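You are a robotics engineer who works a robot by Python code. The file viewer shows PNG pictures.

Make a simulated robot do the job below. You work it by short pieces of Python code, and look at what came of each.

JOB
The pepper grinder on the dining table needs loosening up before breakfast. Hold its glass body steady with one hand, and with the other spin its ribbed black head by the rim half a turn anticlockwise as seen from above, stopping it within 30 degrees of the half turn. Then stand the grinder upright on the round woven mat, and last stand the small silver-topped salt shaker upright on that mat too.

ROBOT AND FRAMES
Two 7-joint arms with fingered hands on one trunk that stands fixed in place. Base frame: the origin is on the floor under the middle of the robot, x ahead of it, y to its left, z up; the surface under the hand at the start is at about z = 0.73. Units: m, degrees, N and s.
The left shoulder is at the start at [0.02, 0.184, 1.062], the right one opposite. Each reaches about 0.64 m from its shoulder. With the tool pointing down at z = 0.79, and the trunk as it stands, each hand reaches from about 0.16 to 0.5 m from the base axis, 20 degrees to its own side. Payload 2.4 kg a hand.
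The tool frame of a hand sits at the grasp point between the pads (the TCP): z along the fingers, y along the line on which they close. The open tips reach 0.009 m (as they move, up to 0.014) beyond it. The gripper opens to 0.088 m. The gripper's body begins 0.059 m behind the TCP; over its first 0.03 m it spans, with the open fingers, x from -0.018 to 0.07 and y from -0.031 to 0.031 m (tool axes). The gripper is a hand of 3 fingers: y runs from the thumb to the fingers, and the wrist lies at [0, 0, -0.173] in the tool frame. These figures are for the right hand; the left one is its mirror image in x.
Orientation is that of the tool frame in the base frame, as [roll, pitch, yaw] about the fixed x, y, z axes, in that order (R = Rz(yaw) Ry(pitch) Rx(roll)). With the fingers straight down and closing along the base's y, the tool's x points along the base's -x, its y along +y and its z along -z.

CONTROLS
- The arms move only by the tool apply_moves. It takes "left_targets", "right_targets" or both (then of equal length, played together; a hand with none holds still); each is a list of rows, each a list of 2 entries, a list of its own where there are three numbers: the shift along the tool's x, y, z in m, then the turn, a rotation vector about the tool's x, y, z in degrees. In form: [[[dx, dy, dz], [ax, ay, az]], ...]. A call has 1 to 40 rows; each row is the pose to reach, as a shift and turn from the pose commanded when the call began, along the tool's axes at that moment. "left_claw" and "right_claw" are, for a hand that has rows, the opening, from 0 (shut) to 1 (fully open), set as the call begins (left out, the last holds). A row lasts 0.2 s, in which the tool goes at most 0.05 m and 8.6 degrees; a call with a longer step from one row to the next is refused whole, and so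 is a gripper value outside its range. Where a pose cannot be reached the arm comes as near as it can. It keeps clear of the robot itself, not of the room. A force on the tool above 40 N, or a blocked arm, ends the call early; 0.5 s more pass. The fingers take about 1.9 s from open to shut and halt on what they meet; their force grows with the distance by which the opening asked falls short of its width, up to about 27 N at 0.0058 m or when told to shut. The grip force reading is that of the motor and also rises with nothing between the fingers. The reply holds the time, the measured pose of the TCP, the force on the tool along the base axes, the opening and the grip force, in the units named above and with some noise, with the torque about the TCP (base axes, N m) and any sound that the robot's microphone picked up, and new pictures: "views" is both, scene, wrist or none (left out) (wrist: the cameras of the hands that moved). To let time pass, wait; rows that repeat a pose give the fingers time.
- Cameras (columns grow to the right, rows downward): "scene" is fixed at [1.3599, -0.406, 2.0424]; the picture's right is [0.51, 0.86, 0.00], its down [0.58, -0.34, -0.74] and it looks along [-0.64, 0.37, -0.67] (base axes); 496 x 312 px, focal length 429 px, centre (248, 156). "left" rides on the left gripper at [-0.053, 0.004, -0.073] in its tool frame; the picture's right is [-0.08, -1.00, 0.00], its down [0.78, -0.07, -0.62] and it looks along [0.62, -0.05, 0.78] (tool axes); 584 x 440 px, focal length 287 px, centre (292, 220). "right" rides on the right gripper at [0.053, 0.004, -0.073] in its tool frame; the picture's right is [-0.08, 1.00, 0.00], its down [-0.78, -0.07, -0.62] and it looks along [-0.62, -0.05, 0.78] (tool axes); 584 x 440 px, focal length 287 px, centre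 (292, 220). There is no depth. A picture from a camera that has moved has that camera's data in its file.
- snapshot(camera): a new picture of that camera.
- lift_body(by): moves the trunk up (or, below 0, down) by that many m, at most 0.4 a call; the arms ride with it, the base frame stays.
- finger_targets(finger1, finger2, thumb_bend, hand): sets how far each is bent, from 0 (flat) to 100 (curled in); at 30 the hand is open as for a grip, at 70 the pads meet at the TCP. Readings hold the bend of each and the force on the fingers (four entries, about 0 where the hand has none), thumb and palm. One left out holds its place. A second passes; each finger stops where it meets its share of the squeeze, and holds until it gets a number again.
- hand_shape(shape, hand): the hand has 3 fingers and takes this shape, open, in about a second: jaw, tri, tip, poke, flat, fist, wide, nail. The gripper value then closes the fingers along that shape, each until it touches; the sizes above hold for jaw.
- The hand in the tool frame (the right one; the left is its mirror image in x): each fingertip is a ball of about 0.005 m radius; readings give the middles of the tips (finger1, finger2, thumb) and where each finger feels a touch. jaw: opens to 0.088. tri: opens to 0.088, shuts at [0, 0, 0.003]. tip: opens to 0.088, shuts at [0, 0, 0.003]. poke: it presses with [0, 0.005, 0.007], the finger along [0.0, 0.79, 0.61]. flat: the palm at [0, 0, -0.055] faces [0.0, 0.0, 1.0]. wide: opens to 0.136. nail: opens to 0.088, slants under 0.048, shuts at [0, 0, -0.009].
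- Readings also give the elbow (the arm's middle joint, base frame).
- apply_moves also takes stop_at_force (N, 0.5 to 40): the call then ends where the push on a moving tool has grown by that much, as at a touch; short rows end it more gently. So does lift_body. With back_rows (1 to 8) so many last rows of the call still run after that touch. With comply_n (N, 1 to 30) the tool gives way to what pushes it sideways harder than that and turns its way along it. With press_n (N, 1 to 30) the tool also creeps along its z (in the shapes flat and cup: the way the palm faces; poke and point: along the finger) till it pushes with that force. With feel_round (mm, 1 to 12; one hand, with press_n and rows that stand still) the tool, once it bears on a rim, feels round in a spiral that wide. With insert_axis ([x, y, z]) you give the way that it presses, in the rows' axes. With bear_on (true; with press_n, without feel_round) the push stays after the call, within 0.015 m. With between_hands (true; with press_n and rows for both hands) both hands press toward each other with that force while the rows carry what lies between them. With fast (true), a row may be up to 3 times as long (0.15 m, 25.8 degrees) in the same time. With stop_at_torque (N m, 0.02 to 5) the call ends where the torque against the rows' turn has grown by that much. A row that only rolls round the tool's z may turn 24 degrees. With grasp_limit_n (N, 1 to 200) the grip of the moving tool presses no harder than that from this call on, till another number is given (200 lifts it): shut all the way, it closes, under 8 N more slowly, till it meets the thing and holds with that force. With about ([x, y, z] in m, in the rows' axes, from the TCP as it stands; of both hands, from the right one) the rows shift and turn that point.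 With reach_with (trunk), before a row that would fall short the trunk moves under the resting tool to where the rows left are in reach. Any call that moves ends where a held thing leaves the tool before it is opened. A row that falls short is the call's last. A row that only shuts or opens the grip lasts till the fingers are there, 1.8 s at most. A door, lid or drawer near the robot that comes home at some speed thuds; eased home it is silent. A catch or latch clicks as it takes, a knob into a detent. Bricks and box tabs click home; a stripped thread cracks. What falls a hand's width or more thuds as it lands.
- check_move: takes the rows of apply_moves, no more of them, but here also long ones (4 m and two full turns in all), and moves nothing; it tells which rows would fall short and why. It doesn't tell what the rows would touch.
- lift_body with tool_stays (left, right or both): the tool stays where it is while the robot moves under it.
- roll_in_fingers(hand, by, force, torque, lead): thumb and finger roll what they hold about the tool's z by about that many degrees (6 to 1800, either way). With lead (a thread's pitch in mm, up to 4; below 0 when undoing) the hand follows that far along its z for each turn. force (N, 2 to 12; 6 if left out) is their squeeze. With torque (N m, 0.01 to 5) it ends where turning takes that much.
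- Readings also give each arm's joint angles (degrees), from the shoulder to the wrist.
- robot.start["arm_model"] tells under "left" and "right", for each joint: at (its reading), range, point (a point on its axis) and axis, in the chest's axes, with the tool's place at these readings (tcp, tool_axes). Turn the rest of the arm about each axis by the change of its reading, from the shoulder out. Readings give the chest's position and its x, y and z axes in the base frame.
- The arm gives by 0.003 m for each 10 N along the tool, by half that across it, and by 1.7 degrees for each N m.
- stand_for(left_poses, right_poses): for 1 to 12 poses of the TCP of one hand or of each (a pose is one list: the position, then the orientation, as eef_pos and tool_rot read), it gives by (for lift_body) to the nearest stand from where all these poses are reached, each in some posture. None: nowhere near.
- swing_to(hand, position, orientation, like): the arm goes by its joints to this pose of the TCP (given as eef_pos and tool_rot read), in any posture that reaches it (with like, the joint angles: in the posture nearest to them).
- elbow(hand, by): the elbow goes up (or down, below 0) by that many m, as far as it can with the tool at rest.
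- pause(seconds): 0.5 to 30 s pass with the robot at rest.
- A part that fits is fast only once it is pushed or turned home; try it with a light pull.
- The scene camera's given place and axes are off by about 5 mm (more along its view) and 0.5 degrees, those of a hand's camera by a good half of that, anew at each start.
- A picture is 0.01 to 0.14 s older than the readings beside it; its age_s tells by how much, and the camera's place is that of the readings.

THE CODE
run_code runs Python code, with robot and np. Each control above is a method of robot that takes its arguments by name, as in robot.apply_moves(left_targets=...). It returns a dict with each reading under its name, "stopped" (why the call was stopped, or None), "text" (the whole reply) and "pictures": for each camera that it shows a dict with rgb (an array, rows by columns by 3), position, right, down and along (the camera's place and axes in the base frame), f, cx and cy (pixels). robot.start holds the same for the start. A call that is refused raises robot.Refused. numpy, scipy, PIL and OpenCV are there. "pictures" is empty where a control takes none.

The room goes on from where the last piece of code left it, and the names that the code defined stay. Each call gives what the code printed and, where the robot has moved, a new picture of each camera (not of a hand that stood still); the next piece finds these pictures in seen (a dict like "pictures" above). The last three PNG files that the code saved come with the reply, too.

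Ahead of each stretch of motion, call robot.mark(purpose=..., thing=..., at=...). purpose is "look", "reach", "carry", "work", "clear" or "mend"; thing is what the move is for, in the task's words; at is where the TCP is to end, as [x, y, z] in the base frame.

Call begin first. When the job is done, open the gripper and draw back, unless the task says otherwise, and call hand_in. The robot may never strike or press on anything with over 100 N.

Request:
begin()

```text
The code runs in /workdir/runs/start0.
t: 0.0
left_eef_pos: [0.2524, 0.2862, 1.1472]
left_tool_rot: [-180.0, 0.0, 179.9]
left_ft_force: [0.1, 0.1, -0.7]
left_wrist_torque: [-0.01, 0.05, -0.01]
left_gripper_width: 0.0881
left_grip_force: 0.0
left_shape: jaw
left_bend: [30.0, 30.0, 30.0]
left_finger forces: [0.0, 0.1, 0.0, 0.1, 0.0, 0.1]
left_fingertips: [[-0.0082, 0.0495, 0.0022], [0.008, 0.048, 0.0034], [-0.0003, -0.05, 0.0033]]
left_joint angles: [169.6, -13.6, -42.8, 90.3, 17.0, -91.2, 48.5]
left_elbow: [0.0833, 0.1458, 1.2933]
right_eef_pos: [0.2754, 0.0191, 1.181]
right_tool_rot: [180.0, 0.1, -180.0]
right_ft_force: [0.1, 0.3, 0.4]
right_wrist_torque: [-0.04, -0.03, -0.01]
right_gripper_width: 0.0883
right_grip_force: 0.1
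right_shape: jaw
right_bend: [30.0, 30.0, 30.0]
right_finger forces: [0.1, 0.1, 0.0, 0.1, 0.0, 0.0]
right_fingertips: [[0.0082, 0.0487, 0.0042], [-0.0079, 0.0491, 0.0052], [-0.001, -0.05, 0.0024]]
right_joint angles: [155.4, -8.7, 52.8, 51.3, -15.0, -106.2, -42.4]
right_elbow: [0.1322, -0.1261, 1.2667]
trunk travel left (down, up): [-0.275, 0.555]
chest position: [0.0003, 0.0008, 1.0608]
chest axes: [[1.0, -0.0002, -0.0002], [0.0002, 1.0, -0.0001], [0.0002, 0.0001, 1.0]]
at 0 s; pictures: scene, right, left
```

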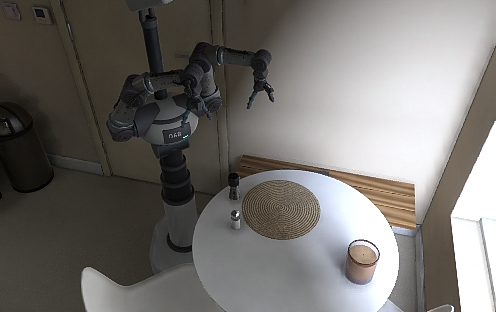

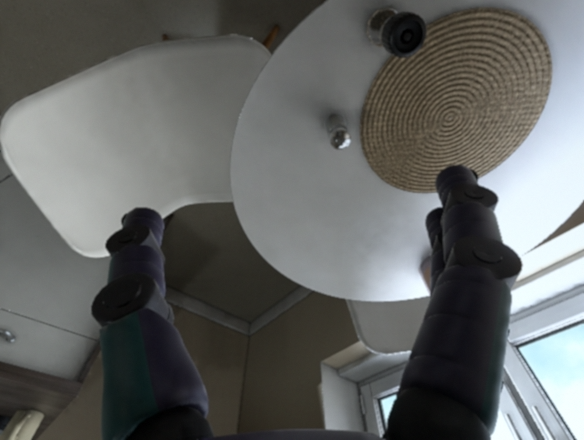

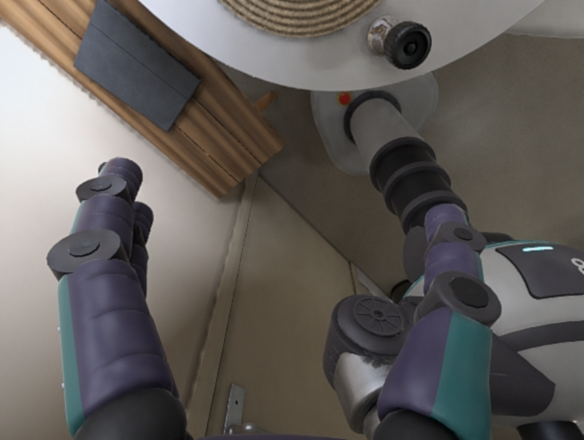

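```python
from PIL import Image
import json
S=robot.start
print(S.keys())
for k,p in S['pictures'].items():
    print(k,{a:(b if a!='rgb' else b.shape) for a,b in p.items()})
print(S['arm_model'])
def crop(p,box,s,name):
    im=Image.fromarray(p['rgb'].astype(np.uint8)).crop(box)
    im=im.resize((im.width*s,im.height*s),Image.BICUBIC); im.save(name)
crop(S['pictures']['scene'],(200,150,340,260),8,'a.png')
crop(S['pictures']['right'],(300,0,460,170),6,'b.png')
crop(S['pictures']['left'],(330,0,470,100),8,'c.png')
```

```text
dict_keys(['stopped', 'text', 't', 'left_eef_pos', 'left_tool_rot', 'left_ft_force', 'left_wrist_torque', 'left_gripper_width', 'left_grip_force', 'left_shape', 'left_bend', 'left_finger forces', 'left_fingertips', 'left_joint angles', 'left_elbow', 'right_eef_pos', 'right_tool_rot', 'right_ft_force', 'right_wrist_torque', 'right_gripper_width', 'right_grip_force', 'right_shape', 'right_bend', 'right_finger forces', 'right_fingertips', 'right_joint angles', 'right_elbow', 'trunk travel left (down, up)', 'chest position', 'chest axes', 'pictures', 'arm_model'])
scene {'position': array([ 1.3599, -0.406 ,  2.0424]), 'right': array([0.5055, 0.8628, 0.    ]), 'down': array([ 0.5796, -0.3395, -0.7408]), 'along': array([-0.6392,  0.3744, -0.6717]), 'f': 428.6, 'cx': 248.0, 'cy': 156.0, 'age_s': 0.038, 'rgb': (312, 496, 3)}
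right {'position': array([0.2247, 0.0241, 1.2544]), 'right': array([0.0845, 0.9964, 0.001 ]), 'down': array([ 0.7794, -0.0668,  0.6229]), 'along': array([ 0.6208, -0.0518, -0.7823]), 'f': 286.8, 'cx': 292.0, 'cy': 220.0, 'age_s': 0.039, 'rgb': (440, 584, 3)}
left {'position': array([0.3041, 0.2893, 1.2204]), 'right': array([ 0.0849, -0.9963,  0.    ]), 'down': array([-0.7812, -0.0665,  0.6206]), 'along': array([-0.6184, -0.0527, -0.7841]), 'f': 286.8, 'cx': 292.0, 'cy': 220.0, 'age_s': 0.025, 'rgb': (440, 584, 3)}
{'left': {'at': [169.6, -13.63, -42.82, 90.27, 17.03, -91.17, 48.54], 'range': [[-66.0, 170.0], [-23.0, 147.0], [-147.0, 147.0], [2.0, 144.0], [-164.0, 164.0], [-115.0, 115.0], [-172.0, 172.0]], 'point': [[0.0198, 0.1231, 0.0002], [0.0198, 0.1842, 0.0002], [0.0324, 0.1673, 0.0688], [0.0814, 0.1452, 0.2296], [0.139, 0.1858, 0.2561], [0.2516, 0.2852, 0.2592], [0.2516, 0.2852, 0.2042]], 'axis': [[0.0, -1.0, -0.0001], [-0.9836, 0.0, 0.1804], [-0.1753, 0.2357, -0.9559], [-0.6374, 0.7128, 0.2927], [-0.7495, -0.6617, -0.0208], [0.6618, -0.7497, 0.0002], [-0.0004, -0.0001, 1.0]], 'slides': [False, False, False, False, False, False, False], 'tcp': [0.2516, 0.2852, 0.0861], 'tool_axes': [[-1.0, 0.0003, -0.0004], [0.0003, 1.0, 0.0001], [0.0004, 0.0001, -1.0]]}, 'right': {'at': [155.42, -8.75, 52.76, 51.29, -15.0, -106.16, -42.44], 'range': [[-66.0, 170.0], [-23.0, 147.0], [-147.0, 147.0], [2.0, 144.0], [-164.0, 164.0], [-115.0, 115.0], [-172.0, 172.0]], 'point': [[0.0198, -0.1233, 0.0002], [0.0198, -0.1844, 0.0002], [0.0493, -0.1735, 0.0647], [0.1312, -0.1274, 0.2058], [0.1771, -0.0871, 0.2498], [0.2743, 0.0194, 0.2919], [0.2744, 0.0194, 0.2369]], 'axis': [[0.0, -1.0, -0.0001], [0.9095, 0.0, -0.4158], [0.411, 0.152, 0.8989], [-0.7623, 0.5981, 0.2473], [0.6472, 0.7091, 0.2799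], [0.7383, -0.6744, 0.0012], [0.002, 0.0003, -1.0]], 'slides': [False, False, False, False, False, False, False], 'tcp': [0.2747, 0.0194, 0.1188], 'tool_axes': [[-1.0, -0.0005, -0.002], [-0.0005, 1.0, 0.0003], [0.002, 0.0003, -1.0]]}}
at 0 s; pictures: a.png, b.png, c.png
```

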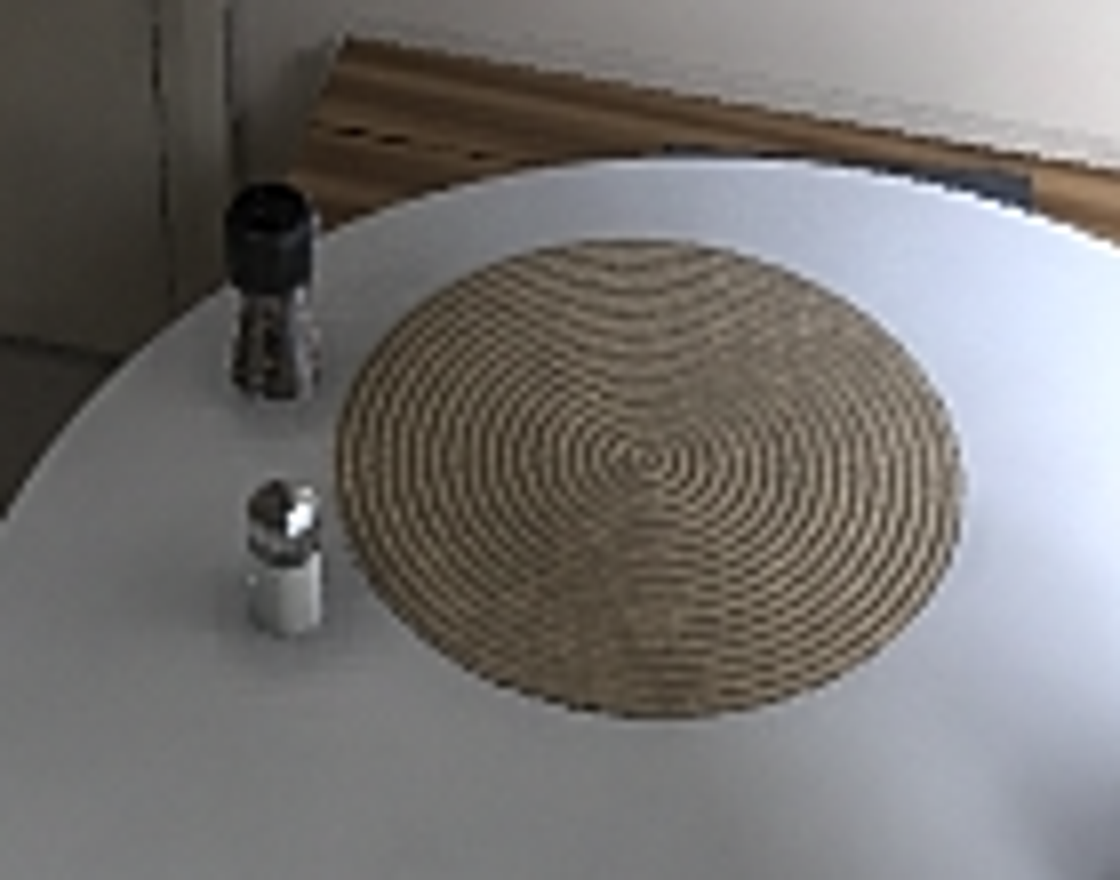

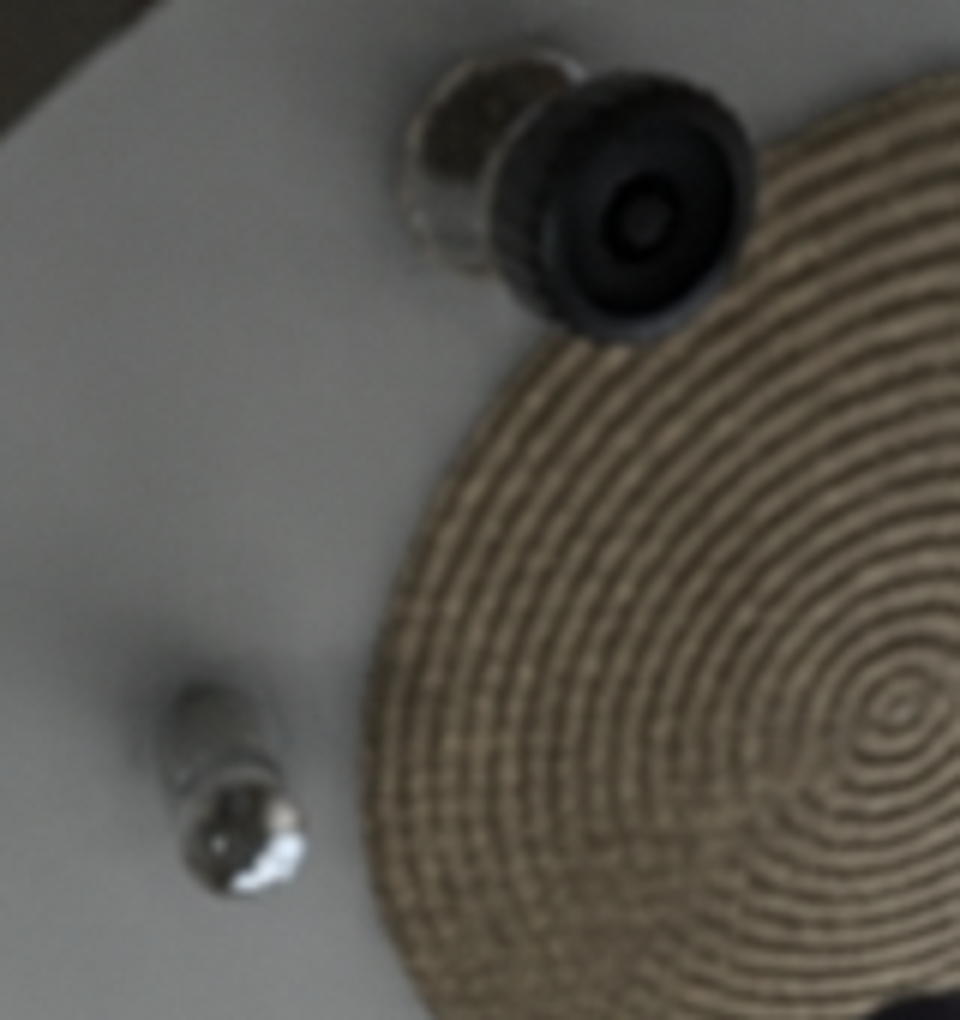

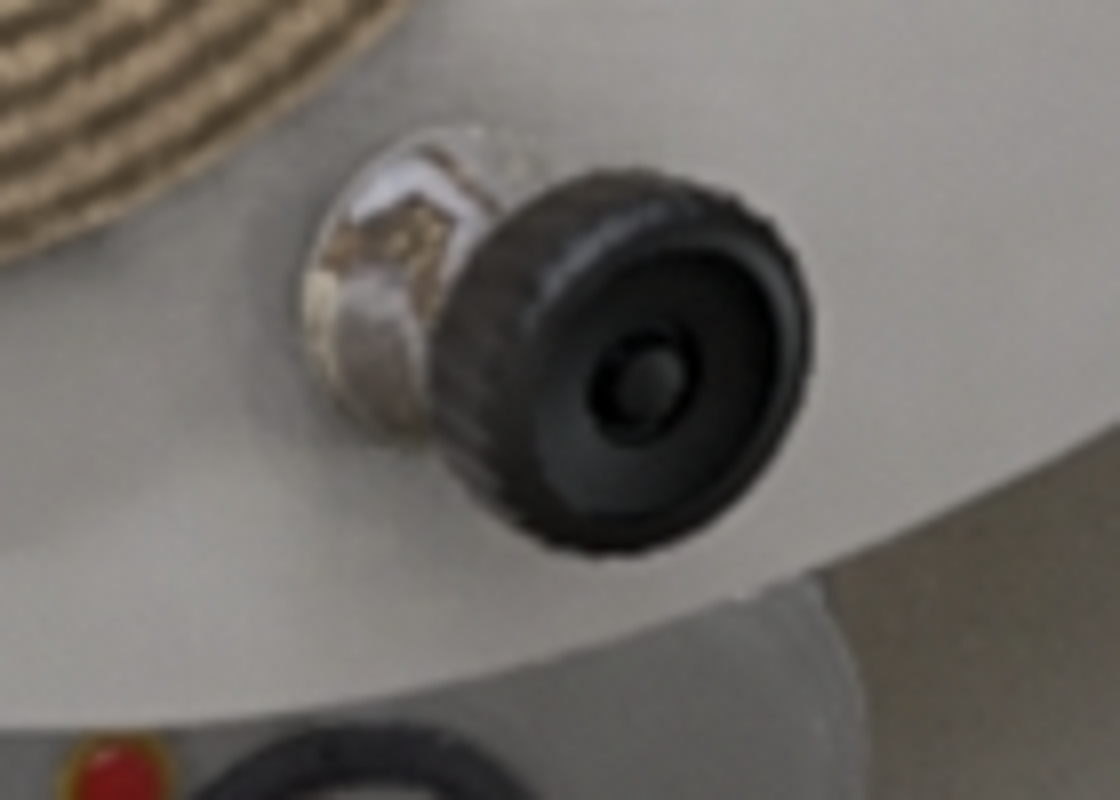

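```python
P0=S['pictures']
def ray(p,u,v):
    d=np.array(p['along'])+ (u-p['cx'])/p['f']*np.array(p['right'])+(v-p['cy'])/p['f']*np.array(p['down'])
    return np.array(p['position']),d/np.linalg.norm(d)
def tri(*rs):
    A=np.zeros((3,3));b=np.zeros(3)
    for o,d in rs:
        M=np.eye(3)-np.outer(d,d);A+=M;b+=M@o
    x=np.linalg.solve(A,b)
    return x.round(4),[round(float(np.linalg.norm(np.cross(x-o,d))),4) for o,d in rs]
def onz(p,u,v,z):
    o,d=ray(p,u,v);return o+d*(z-o[2])/d[2]
def proj(p,X):
    X=np.atleast_2d(X)-np.array(p['position'])
    z=X@np.array(p['along'])
    return np.stack([p['cx']+p['f']*(X@np.array(p['right']))/z,p['cy']+p['f']*(X@np.array(p['down']))/z],-1)
sc,rr,ll=P0['scene'],P0['right'],P0['left']
print('top',tri(ray(sc,233.6,175.8),ray(rr,408.3,36.7),ray(ll,413.3,47)))
print('knob',tri(ray(rr,300+645/6,222/6),ray(ll,330+648/8,385/8)))
print('mat',tri(ray(sc,200+648/8,150+460/8),ray(rr,300+900/6,708/6)))
print('salt top',tri(ray(sc,200+284/8,150+495/8),ray(rr,300+247/6,845/6)))
print('salt base',tri(ray(sc,200+286/8,150+612/8),ray(rr,300+215/6,735/6)))
for z in (0.73,0.74):
  print(z,'gr base',onz(sc,200+275/8,150+372/8,z),onz(rr,300+500/6,160/6,z),onz(ll,330+435/8,280/8,z))
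  print('mat edge',[onz(sc,200+u/8,150+v/8,z).round(3) for u,v in [(335,450),(965,480),(640,238),(665,718)]])
```

```text
top (array([0.2773, 0.1559, 0.8418]), [0.0093, 0.0063, 0.0121])
knob (array([0.2728, 0.1558, 0.8624]), [0.0045, 0.0045])
mat (array([0.433 , 0.2975, 0.7161]), [0.0054, 0.0054])
salt top (array([0.4245, 0.0884, 0.7999]), [0.0012, 0.0012])
salt base (array([0.4248, 0.0888, 0.7131]), [0.0024, 0.0024])
0.73 gr base [0.29734559 0.15118338 0.73      ] [0.2780667  0.15959366 0.73      ] [0.26801922 0.15237544 0.73      ]
mat edge [array([0.359, 0.152, 0.73 ]), array([0.536, 0.414, 0.73 ]), array([0.312, 0.367, 0.73 ]), array([0.581, 0.203, 0.73 ])]
0.74 gr base [0.30544186 0.14693785 0.74      ] [0.27704903 0.15700988 0.74      ] [0.26875496 0.15516754 0.74      ]
mat edge [array([0.367, 0.147, 0.74 ]), array([0.542, 0.407, 0.74 ]), array([0.32 , 0.361, 0.74 ]), array([0.587, 0.198, 0.74 ])]
at 0 s; pictures: none, as the robot has not moved
```

```python
def avg(cam,n=6):
    ps=[robot.snapshot(camera=cam)['pictures'][cam] for _ in range(n)]
    p=dict(ps[-1]); p['rgb']=np.mean([q['rgb'].astype(float) for q in ps],0)
    for k in ('position','right','down','along'): p[k]=np.mean([q[k] for q in ps],0)
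    return p
A0={c:avg(c) for c in ('scene','right','left')}
def crop(p,box,s,name,gamma=1.0,pts=None):
    from PIL import ImageDraw
    a=(255*(np.clip(p['rgb'],0,255)/255.)**gamma).astype(np.uint8)
    im=Image.fromarray(a).crop(box)
    im=im.resize((im.width*s,im.height*s),Image.LANCZOS)
    if pts is not None:
        d=ImageDraw.Draw(im)
        for u,v in pts:
            x,y=(u-box[0])*s,(v-box[1])*s
            d.ellipse([x-1,y-1,x+1,y+1],fill=(255,0,0))
    im.save(name)
crop(A0['scene'],(215,165,255,235),14,'a.png',0.6)
crop(A0['right'],(355,0,435,70),12,'b.png',0.55)
crop(A0['left'],(360,8,440,78),12,'c.png',0.6)
for c in A0: print(c,A0[c]['position'],A0[c]['along'])
```

```text
scene [ 1.3599 -0.406   2.0424] [-0.6392  0.3744 -0.6717]
right [0.2247 0.0241 1.2544] [ 0.6208 -0.0518 -0.7823]
left [0.3041 0.2893 1.2204] [-0.6184 -0.0527 -0.7841]
at 0 s; pictures: a.png, b.png, c.png
```

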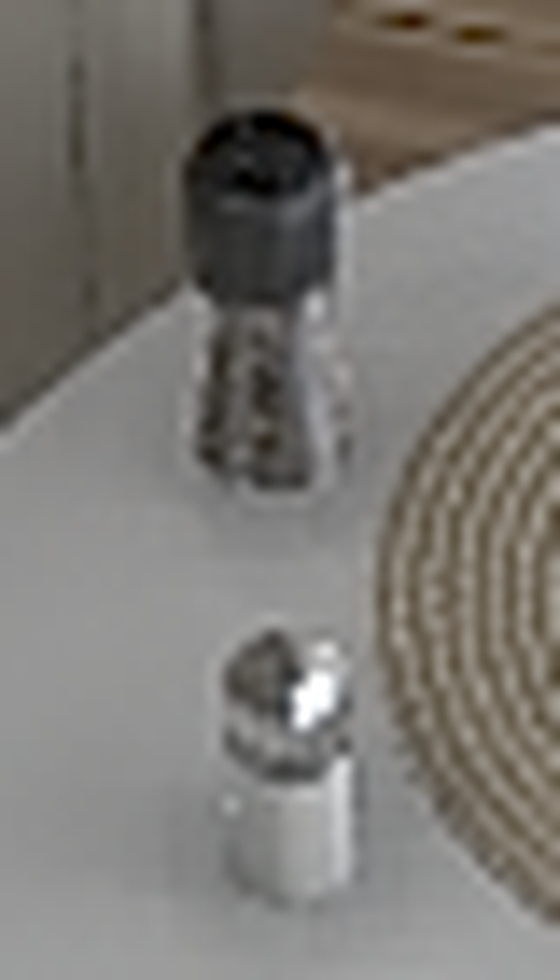

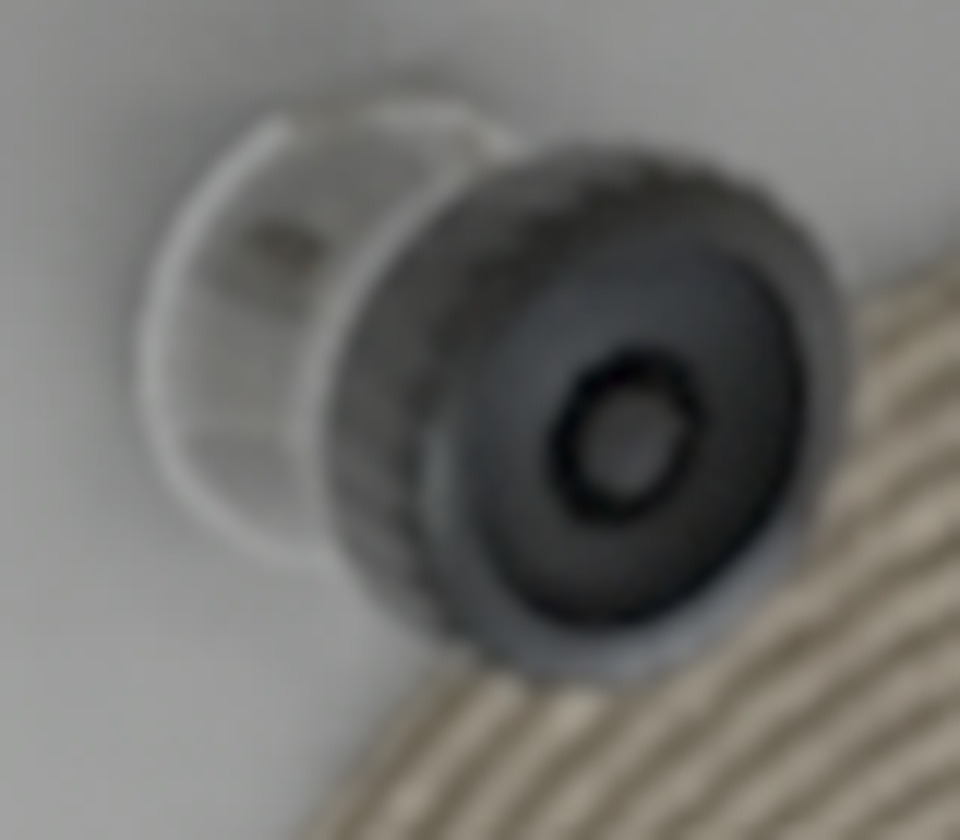

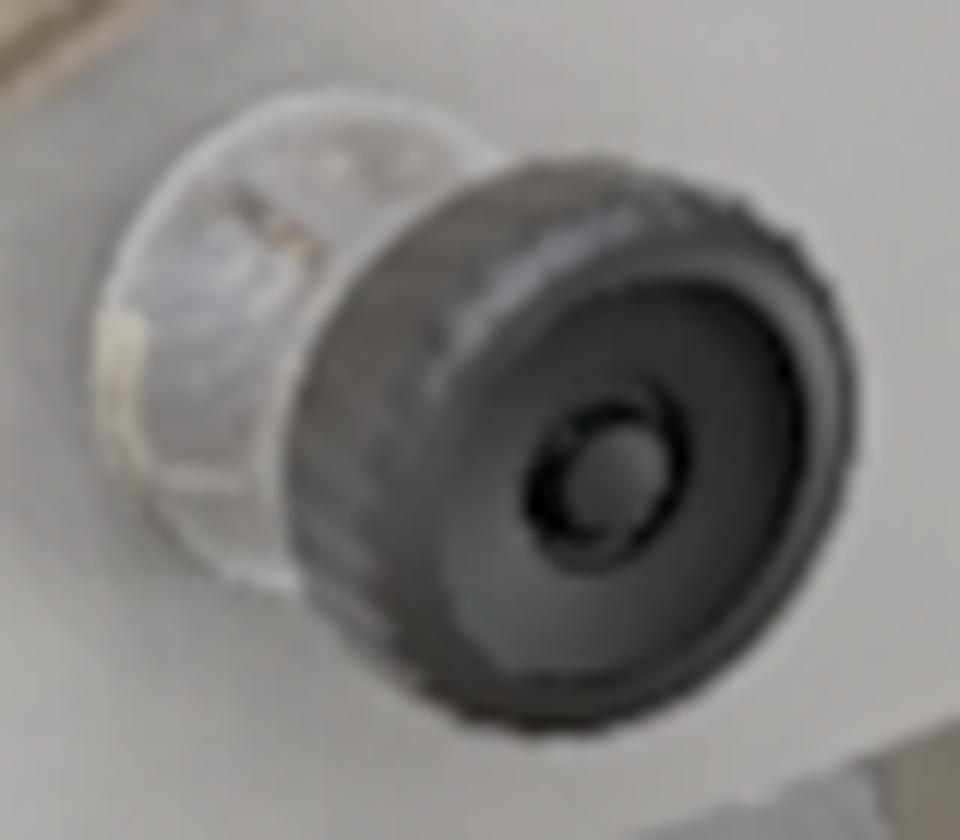

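```python
from scipy.optimize import least_squares
from scipy.ndimage import map_coordinates, gaussian_filter
from scipy.spatial.transform import Rotation as Rot
sc,rr,ll=A0['scene'],A0['right'],A0['left']
def fitc(P):
    P=np.array(P)[:,:2];A=np.c_[2*P,np.ones(len(P))];s=np.linalg.lstsq(A,(P**2).sum(1),rcond=None)[0]
    return s[0],s[1],np.sqrt(s[2]+s[0]**2+s[1]**2)
tb={'scene':[(193,245),(210,203),(285,170),(340,181),(385,222),(398,260),(205,287)],
    'right':[(231,160),(245,100),(280,45),(325,2),(250,230),(300,282),(380,301),(540,243)],
    'left':[(150,12),(220,62),(335,91),(430,71),(500,35)]}
for c in tb: print(c,np.round(fitc([onz(A0[c],u,v,0.73) for u,v in tb[c]]),4))
def circ(cx,cy,z,R,n=180):
    t=np.linspace(0,2*np.pi,n,endpoint=False);return np.c_[cx+R*np.cos(t),cy+R*np.sin(t),np.full(n,z)]
def snap_edges(p,cx,cy,z,R,chan,w=5,n=240,thr=4):
    X=circ(cx,cy,z,R,n);X2=circ(cx,cy,z,R+0.005,n)
    a=proj(p,X);tg=np.roll(a,-1,0)-np.roll(a,1,0);nr=np.c_[tg[:,1],-tg[:,0]];nr/=np.linalg.norm(nr,axis=1)[:,None]
    nr*=np.sign(((proj(p,X2)-a)*nr).sum(1))[:,None]
    H,W=chan.shape;out=[]
    s=np.arange(-w,w+.01,.25)
    for q,m in zip(a,nr):
        if not(6<q[0]<W-6 and 6<q[1]<H-6):continue
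        pr=map_coordinates(chan,[q[1]+s*m[1]-.5,q[0]+s*m[0]-.5],order=3)
        g=-np.gradient(pr)*4;i=np.argmax(g)
        if g[i]>thr and 1<i<len(s)-2: out.append(q+s[i]*m)
    return np.array(out)
E={}
for c in A0:
    p=A0[c];g=gaussian_filter(p['rgb'].mean(2),0.6)
    cx,cy,R=fitc([onz(p,u,v,0.73) for u,v in tb[c]])
    E[c,'t']=snap_edges(p,cx,cy,0.73,R,g,w=3)
mt={'scene':[(241.9,206.3),(320.6,210),(280,179.8),(283,239.8)],'right':[(361,125),(420,192),(552,75),(490,8),(380,72)],'left':[(222,0),(255,27),(305,37),(350,23),(380,1)]}
for c in A0:
    p=A0[c];g=gaussian_filter((p['rgb'][...,0]-p['rgb'][...,2])/(p['rgb'].mean(2)+10)*100,0.7)
    cx,cy,R=fitc([onz(p,u,v,0.733) for u,v in mt[c]]);print(c,cx,cy,R)
    E[c,'m']=snap_edges(p,cx,cy,0.733,R,g,w=3,thr=2)
for c,nm in zip(A0,'abc'):
    p=A0[c];crop(p,(0,0,p['rgb'].shape[1],p['rgb'].shape[0]),2,nm+'.png',0.8,np.r_[E[c,'t'],E[c,'m']])
```

```text
scene [0.6009 0.2382 0.3757]
right [0.581  0.2599 0.3904]
left [0.5774 0.2449 0.3921]
scene 0.44785529956127335 0.2821133603900153 0.1575212724405629
right 0.42689226025945043 0.29534325842830145 0.16024522560325274
left 0.4099947924948733 0.2863543284685416 0.1555573510816271
at 0 s; pictures: a.png, b.png, c.png
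```

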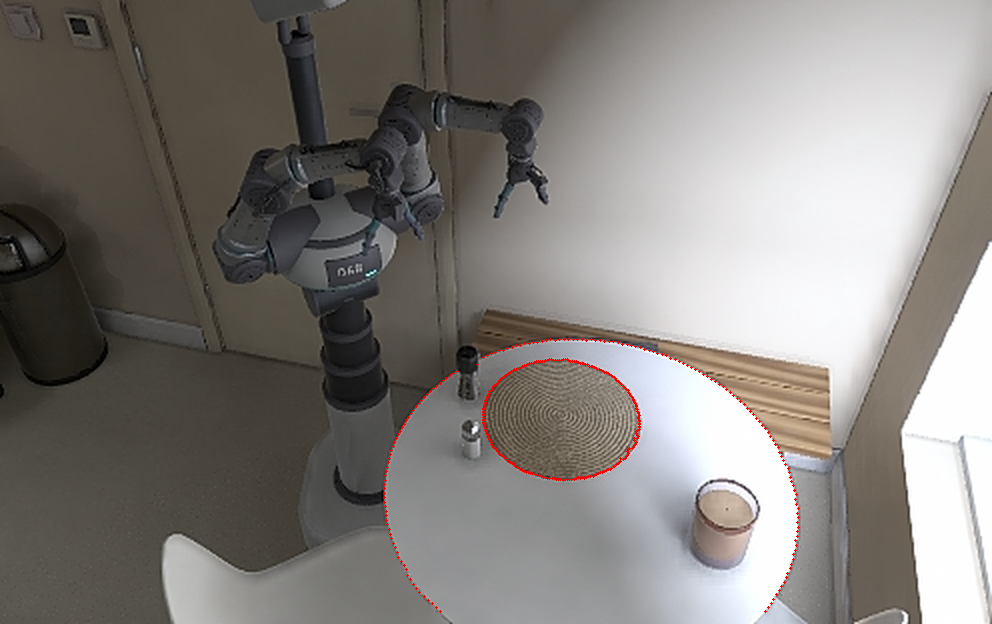

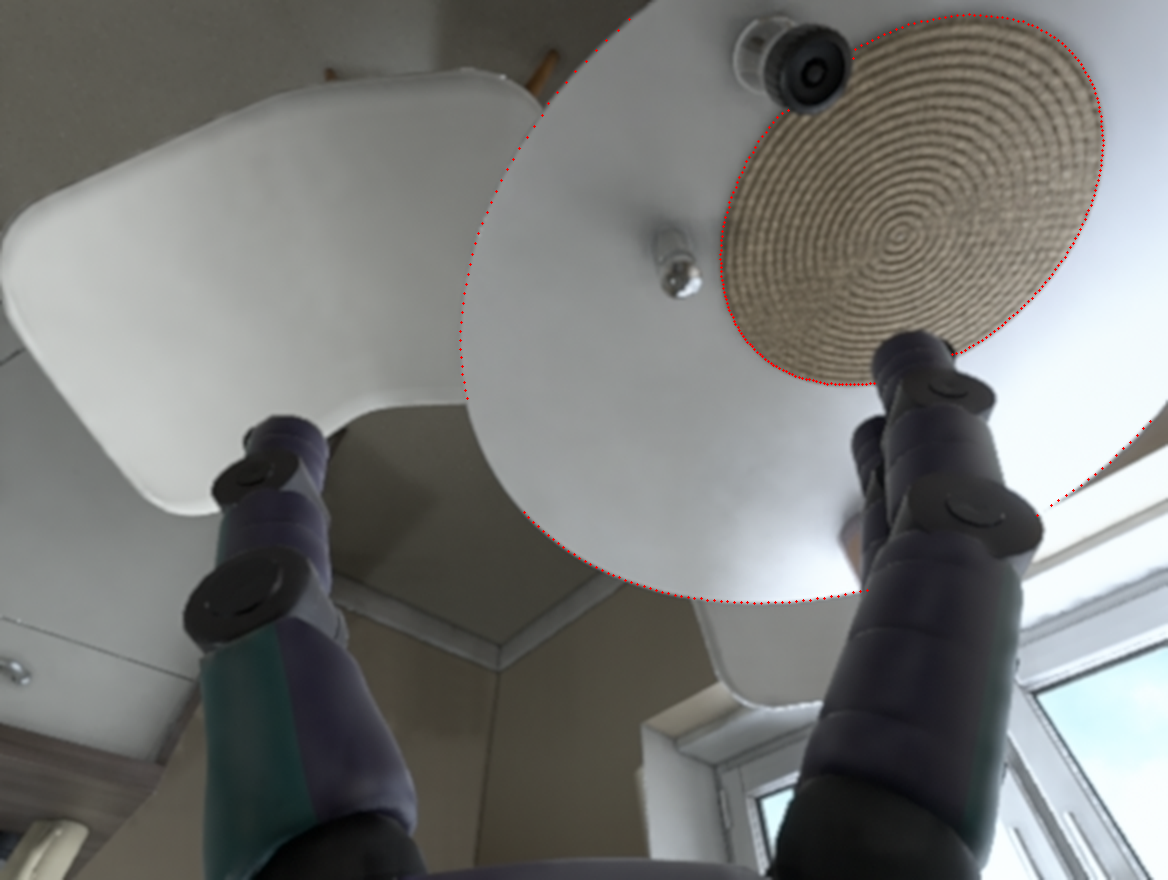

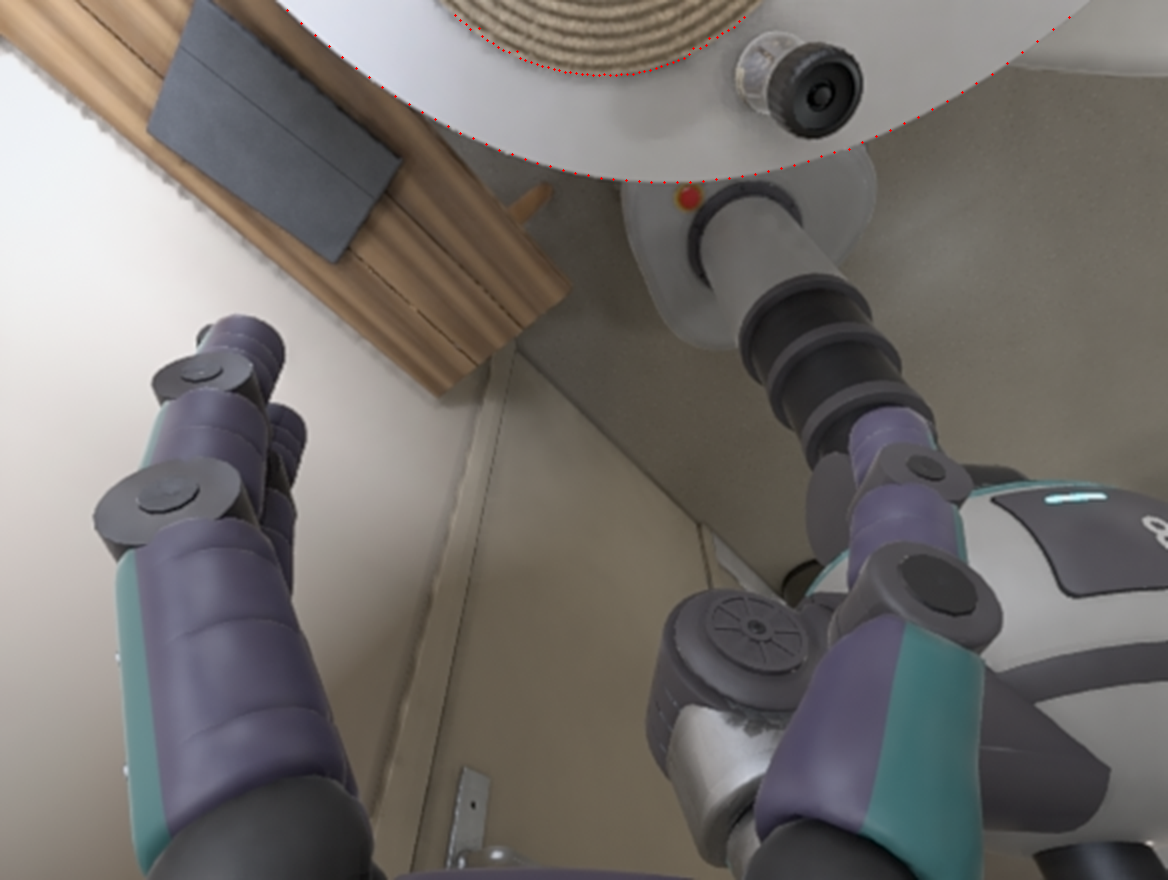

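```python
def cc(box,s,L): return np.array([(box[0]+x/s,box[1]+y/s) for x,y in L])
R_=lambda L:cc((355,0),12,L);L_=lambda L:cc((360,8),12,L);S_=lambda L:cc((215,165),14,L)
E['right','b']=R_([(140,360),(165,250),(220,165),(290,110),(400,92),(490,120),(165,470),(230,545),(300,570)])
E['right','hb']=R_([(325,440),(345,350),(400,255),(480,185),(570,148),(345,550),(390,610)])
E['right','ht']=R_([(850,350),(830,260),(770,195),(835,480),(780,580),(700,660),(600,692),(520,680)])
E['right','in']=R_([(805,400),(780,290),(720,240),(770,520),(680,605),(590,630),(510,590),(470,500)])
E['left','b']=L_([(90,370),(115,270),(175,180),(250,115),(340,90),(430,105),(490,145),(115,470),(190,550),(270,590)])
E['left','hb']=L_([(287,470),(305,365),(370,265),(450,195),(540,158),(305,570),(360,640)])
E['left','ht']=L_([(858,410),(835,300),(780,230),(835,530),(770,630),(680,700),(570,742),(480,725)])
E['left','in']=L_([(810,420),(785,330),(690,282),(600,290),(770,560),(680,645),(560,685),(470,650),(440,550)])
E['scene','ht']=S_([(260,108),(200,135),(320,135),(183,175),(335,175)])
E['scene','hb']=S_([(260,308),(205,290),(320,285)])
E['scene','b']=S_([(275,500),(205,470),(345,470)])
def corr(p,e):
    # e: shift (camera axes, m), rotation (camera axes, deg)
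    q=dict(p);M=np.c_[p['right'],p['down'],p['along']]
    q['position']=p['position']+M@e[:3];M2=M@Rot.from_rotvec(np.radians(e[3:])).as_matrix()
    q['right'],q['down'],q['along']=M2.T;return q
def circres(p,pts,cx,cy,z,R):
    def rad(pts):
        d=p['along']+np.outer((pts[:,0]-p['cx'])/p['f'],p['right'])+np.outer((pts[:,1]-p['cy'])/p['f'],p['down'])
        X=p['position']+d*((z-p['position'][2])/d[:,2])[:,None]
        return np.hypot(X[:,0]-cx,X[:,1]-cy)-R
    r=rad(pts);g=np.hypot(rad(pts+[.1,0])-r,rad(pts+[0,.1])-r)*10
    return r/g
names='tx ty tz tR mx my mR gx gy rb zhb zht rh zin rin'.split()
x0=np.r_[0.58,0.25,0.73,0.385,0.43,0.29,0.16,0.275,0.155,0.026,0.82,0.86,0.025,0.862,0.02,np.zeros(18)]
cams=['scene','right','left']
def res(x):
    v=dict(zip(names,x));out=[]
    C={'t':(v['tx'],v['ty'],v['tz']-0.002,v['tR']),'m':(v['mx'],v['my'],v['tz']+0.003,v['mR']),'b':(v['gx'],v['gy'],v['tz']+0.003,v['rb']),
       'hb':(v['gx'],v['gy'],v['zhb'],v['rh']),'ht':(v['gx'],v['gy'],v['zht'],v['rh']),'in':(v['gx'],v['gy'],v['zin'],v['rin'])}
    for i,c in enumerate(cams):
        e=x[15+6*i:21+6*i];p=corr(A0[c],e)
        for k in C:
            if (c,k) in E:
                w=1/0.5 if k not in 'tm' else 1/0.5*min(1,np.sqrt(20/len(E[c,k])))
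                out.append(w*circres(p,E[c,k],*C[k]))
        out.append(e/(np.array([.005,.005,.01,.5,.5,.5]) if c=='scene' else np.array([.003,.003,.004,.3,.3,.3])))
    out.append([(v['tz']-0.73)/0.006])
    return np.concatenate(out)
sol=least_squares(res,x0,loss='soft_l1',x_scale=np.r_[np.full(15,.01),[.01,.01,.01,1,1,1]*3])
sd=np.sqrt(np.diag(np.linalg.inv(sol.jac.T@sol.jac)))
for n,a,b in zip(names,sol.x,sd):print(n,round(a,4),round(b,4))
print(sol.x[15:].reshape(3,6).round(4),np.sqrt(np.mean(sol.fun**2)))
CE={c:sol.x[15+6*i:21+6*i] for i,c in enumerate(cams)}
B0={c:corr(A0[c],CE[c]) for c in cams}
crop(A0['right'],(315,100,365,160),14,'b.png',0.7)
print('chair',onz(B0['scene'],88,268,0.8),tri(ray(B0['scene'],88,268),ray(B0['right'],3,130)))
```

```text
tx 0.5753 0.0037
ty 0.2502 0.0028
tz 0.7317 0.0041
tR 0.3854 0.0024
mx 0.4181 0.0034
my 0.2909 0.0027
mR 0.1588 0.001
gx 0.2723 0.0033
gy 0.1569 0.0023
rb 0.0247 0.0003
zhb 0.817 0.0039
zht 0.8501 0.0037
rh 0.0218 0.0003
zin 0.8528 0.0036
rin 0.0163 0.0002
[[-7.000e-04 -5.600e-03 -3.400e-03  5.746e-01 -2.221e-01 -2.069e-01]
 [-3.000e-04 -2.700e-03 -2.000e-04  4.807e-01 -1.076e-01 -8.600e-02]
 [ 2.000e-04 -2.900e-03 -2.300e-03  1.959e-01 -3.978e-01 -3.574e-01]] 0.3866538199357735
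chair [ 0.36523541 -0.45764815  0.8       ] (array([ 0.3566, -0.4598,  0.7926]), [0.0028, 0.0028])
at 0 s; pictures: b.png
```

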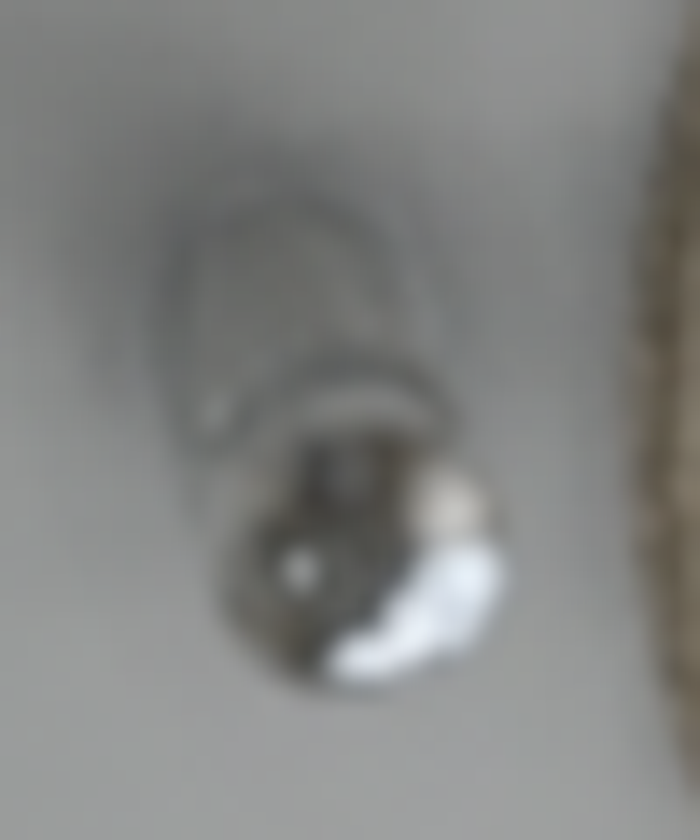

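```python
AM=S['arm_model']
CH=np.array(S['chest position'])
def fk(h,q,ch=CH):
    m=AM[h];Rm=np.eye(3);t=np.zeros(3);pts=[]
    for i in range(7):
        p=np.array(m['point'][i]);a=np.array(m['axis'][i]);a=a/np.linalg.norm(a)
        pts.append(Rm@p+t+ch)
        Ri=Rot.from_rotvec(a*np.radians(q[i]-m['at'][i])).as_matrix()
        t=t+Rm@(p-Ri@p);Rm=Rm@Ri
    return Rm@np.array(m['tcp'])+t+ch,Rm@np.array(m['tool_axes']).T,np.array(pts)
def ik(h,p,Rt,q0,ch=CH,wq=0.0005):
    rg=np.array(AM[h]['range'],float)
    def f(q):
        a,b,_=fk(h,q,ch);return np.r_[(a-p)*100,Rot.from_matrix(b@Rt.T).as_rotvec()*20,wq*(q-q0)]
    s=least_squares(f,np.clip(q0,rg[:,0]+.1,rg[:,1]-.1),bounds=(rg[:,0],rg[:,1]))
    return s.x,np.linalg.norm(s.fun[:6])
def rpy(Rm): return Rot.from_matrix(Rm).as_euler('xyz',degrees=True)
def Rof(e): return Rot.from_euler('xyz',e,degrees=True).as_matrix()
def Rz(a): return Rot.from_euler('z',a,degrees=True).as_matrix()
def side(h,yaw,tilt):
    z=np.array([np.cos(np.radians(yaw))*np.cos(np.radians(tilt)),np.sin(np.radians(yaw))*np.cos(np.radians(tilt)),-np.sin(np.radians(tilt))])
    up=np.array([0,0,1.]);up=up-z*(up@z);up/=np.linalg.norm(up)
    x=up if h=='right' else -up
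    return np.c_[x,np.cross(z,x),z]
def down(yaw): return Rz(yaw)@np.diag([-1.,1,-1])
G=np.array([0.2723,0.1569])
rng=np.random.default_rng(0)
def sols(h,p,Rt,n=25,ch=CH):
    rg=np.array(AM[h]['range'],float);out=[]
    for _ in range(n):
        q,e=ik(h,p,Rt,rng.uniform(rg[:,0],rg[:,1]),ch,wq=1e-5)
        if e<0.05: out.append((np.min(np.minimum(q-rg[:,0],rg[:,1]-q)),q.round(0),fk(h,q,ch)[2][3].round(3)))
    return sorted(out,key=lambda a:-a[0])
for h,Rt,z in [('left',side('left',-70,8),0.78),('right',side('right',60,8),0.78),('left',down(0),0.838),('right',down(0),0.838)]:
    print(h,rpy(Rt).round(0))
    for s in sols(h,np.r_[G,z],Rt)[:7]:print('  ',round(s[0]),s[1],s[2])
```

```text
left [-180.   82.  110.]
   48 [ 32.  68.  97.  96.  12. -44. -58.] [0.083 0.397 0.966]
   48 [ 84.  49.  18.  96.  62. -66. -92.] [0.181 0.36  1.02 ]
   47 [ 29.  68. 100.  96.  10. -44. -57.] [0.08  0.397 0.963]
   41 [ 87.  40.   7.  96.  71. -74. -96.] [0.204 0.336 1.026]
   38 [  80.   55.   28.   96. -126.   60.   93.] [0.162 0.374 1.013]
   33 [  88.   32.   -1.   96. -101.   82.   82.] [0.221 0.313 1.026]
   29 [ 87.  29.  -4.  96. -98.  86.  81.] [0.228 0.301 1.025]
right [180. -82.  60.]
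   34 [ 28.  11.  96.  90. -55.  20.  -3.] [ 0.137 -0.203  0.851]
   33 [ 24.  10. 101.  90. -50.  16. -13.] [ 0.122 -0.201  0.844]
   33 [ 45.  10.  75.  90. -57.  34.  18.] [ 0.184 -0.198  0.886]
   30 [ 14.   7. 113.  90. -21.  10. -52.] [ 0.09  -0.19   0.831]
   30 [ 53.   7.  65.  90. -55.  42.  26.] [ 0.205 -0.188  0.906]
   29 [ 12.   6. 116.  90.  -9.   9. -67.] [ 0.082 -0.186  0.829]
   29 [ 54.   6.  63.  90. -55.  44.  27.] [ 0.208 -0.185  0.911]
left [180.   0. 180.]
   19 [137.   4.  10. 125. -36. -15. 130.] [0.202 0.196 1.218]
   19 [ 73.  53.  97. 125.  78.  90. -18.] [0.18  0.359 1.016]
   19 [ 83.  53.  85. 125.  81.  84. -17.] [0.185 0.359 1.039]
   19 [ 93.  52.  74. 125.  83.  77. -16.] [0.189 0.357 1.062]
   19 [103.  49.  62. 125.  86.  70. -15.] [0.193 0.35  1.088]
   19 [107.  47.  57. 125.  88.  67. -15.] [0.195 0.346 1.098]
   19 [112.  45.  51. 125.  90.  62. -15.] [0.197 0.339 1.114]
right [180.   0. 180.]
at 0 s; pictures: none, as the robot has not moved
```

```python
qL=np.array(S['left_joint angles']);qR=np.array(S['right_joint angles'])
def swingpath(h,q0,q1,n=9):
    for s in np.linspace(0,1,n):
        p,Rm,pts=fk(h,q0+(q1-q0)*s);print('   ',round(s,2),p.round(3),'z',Rm[:,2].round(2),'elb',pts[3].round(2),'wr',pts[5].round(2))
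for yaw in (65,80):
    Rt=side('right',yaw,8);pg=np.r_[G,0.778];pp=pg-0.075*Rt[:,2]+[0,0,0.01]
    for nm,p in (('pre',pp),('grasp',pg)):
        print(yaw,nm,p.round(3))
        ss=sols('right',p,Rt,20)
        for s in sorted(ss,key=lambda s:s[1][0]):print('  ',round(s[0]),s[1],s[2])
```

```text
65 pre [0.241 0.09  0.798]
   4 [ -11.    8.  143.  111.   61.   31. -152.] [-0.007 -0.202  0.823]
   14 [   6.   24.  120.  111. -150.  -11.   77.] [ 0.059 -0.259  0.836]
   2 [   9.   25.  117.  111. -162.  -10.   91.] [ 0.068 -0.263  0.839]
   3 [ 16.  28. 108. 111. 161. -10. 133.] [ 0.09  -0.272  0.848]
   6 [ 25.  29.  98. 111. 134. -15. 166.] [ 0.116 -0.278  0.861]
   0 [ 27.  30.  95. 111. 130. -17. 172.] [ 0.124 -0.279  0.866]
   0 [ 27.  30.  95. 111. 130. -17. 172.] [ 0.124 -0.279  0.866]
   0 [ 27.  30.  95. 111. 130. -17. 172.] [ 0.124 -0.279  0.866]
   0 [ 27.  30.  95. 111. 130. -17. 172.] [ 0.124 -0.279  0.866]
   33 [ 46.  28.  74. 111. -62.  31.  16.] [ 0.175 -0.274  0.901]
   16 [  56.   25.   62.  111.  118.  -40. -156.] [ 0.201 -0.262  0.922]
   20 [  60.   22.   57.  111.  119.  -45. -152.] [ 0.212 -0.254  0.933]
   33 [ 66.  18.  50. 111. -60.  51.  33.] [ 0.226 -0.239  0.95 ]
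   25 [  66.   18.   49.  111.  120.  -52. -147.] [ 0.228 -0.237  0.951]
   19 [ 83.  -4.  26. 111. -50.  76.  52.] [ 0.253 -0.155  1.008]
65 grasp [0.272 0.157 0.778]
   26 [  11.    5.  121.   89. -128.  -10.   50.] [ 0.079 -0.184  0.828]
   31 [ 17.   8. 113.  89.  14.   6. -85.] [ 0.101 -0.195  0.835]
   32 [ 20.   9. 109.  89. -12.   6. -56.] [ 0.11  -0.199  0.838]
   33 [ 22.  10. 107.  89. -27.   7. -39.] [ 0.116 -0.201  0.841]
   20 [ 23.  10. 105.  89. 143.  -7. 152.] [ 0.121 -0.202  0.843]
   34 [ 25.  11. 103.  89. -44.   9. -19.] [ 0.125 -0.203  0.845]
   0 [ 27.  11. 100.  89. 128. -10. 172.] [ 0.133 -0.205  0.85 ]
   35 [ 33.  12.  92.  89. -61.  16.   7.] [ 0.151 -0.207  0.86 ]
   33 [ 49.  10.  72.  89. -63.  31.  27.] [ 0.195 -0.2    0.896]
   33 [ 49.  10.  72.  89. -63.  31.  27.] [ 0.196 -0.2    0.897]
   13 [  75.  -10.   34.   89.  132.  -61. -125.] [ 0.239 -0.126  0.98 ]
   8 [ 78. -15.  29.  89. -45.  65.  60.] [ 0.238 -0.11   0.991]
   6 [ 79. -17.  26.  89. -43.  67.  62.] [ 0.237 -0.101  0.996]
80 pre [0.259 0.084 0.798]
   43 [ 32.  30. 102. 101. -46. -10.  -8.] [ 0.142 -0.282  0.878]
   0 [ 37.  31.  95. 101. 164.   7. 146.] [ 0.154 -0.284  0.888]
   43 [ 42.  31.  89. 101.  22.  -8. -69.] [ 0.166 -0.284  0.898]
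   43 [ 42.  31.  89. 101.  22.  -8. -69.] [ 0.166 -0.284  0.898]
   43 [ 43.  31.  88. 101.  27.  -8. -73.] [ 0.168 -0.284  0.9  ]
   42 [  74.   19.   46.  101.   93.  -39. -116.] [ 0.239 -0.242  0.98 ]
   21 [ 88.  -2.  22. 101. -71.  65.  71.] [ 0.258 -0.166  1.028]
80 grasp [0.272 0.157 0.778]
   31 [ 22.   8. 116.  82. -77. -21.   8.] [ 0.122 -0.194  0.843]
   0 [ 31.  11. 103.  82. 130.  12. 172.] [ 0.15  -0.206  0.86 ]
   13 [ 34.  12.  99.  82. 146.   9. 159.] [ 0.159 -0.208  0.866]
   0 [ 37.  12.  95.  82. 164.   8. 144.] [ 0.166 -0.209  0.871]
   35 [ 39.  12.  92.  82.   5.  -8. -55.] [ 0.173 -0.209  0.877]
   27 [  45.   12.   84.   82. -137.   10.   93.] [ 0.187 -0.209  0.889]
   34 [  50.   11.   77.   82.   64.  -15. -102.] [ 0.199 -0.206  0.902]
   33 [  54.   10.   71.   82.   74.  -19. -107.] [ 0.209 -0.202  0.913]
   32 [  57.    9.   67.   82. -100.   22.   70.] [ 0.216 -0.198  0.921]
   28 [  65.    5.   55.   82.   91.  -32. -111.] [ 0.231 -0.182  0.944]
   13 [ 78. -10.  31.  82. -70.  53.  75.] [ 0.244 -0.129  0.991]
   0 [ 84. -23.  15.  82. 123. -66. -98.] [ 0.234 -0.084  1.012]
   0 [ 84. -23.  15.  82. 123. -66. -97.] [ 0.234 -0.084  1.012]
at 0 s; pictures: none, as the robot has not moved
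```

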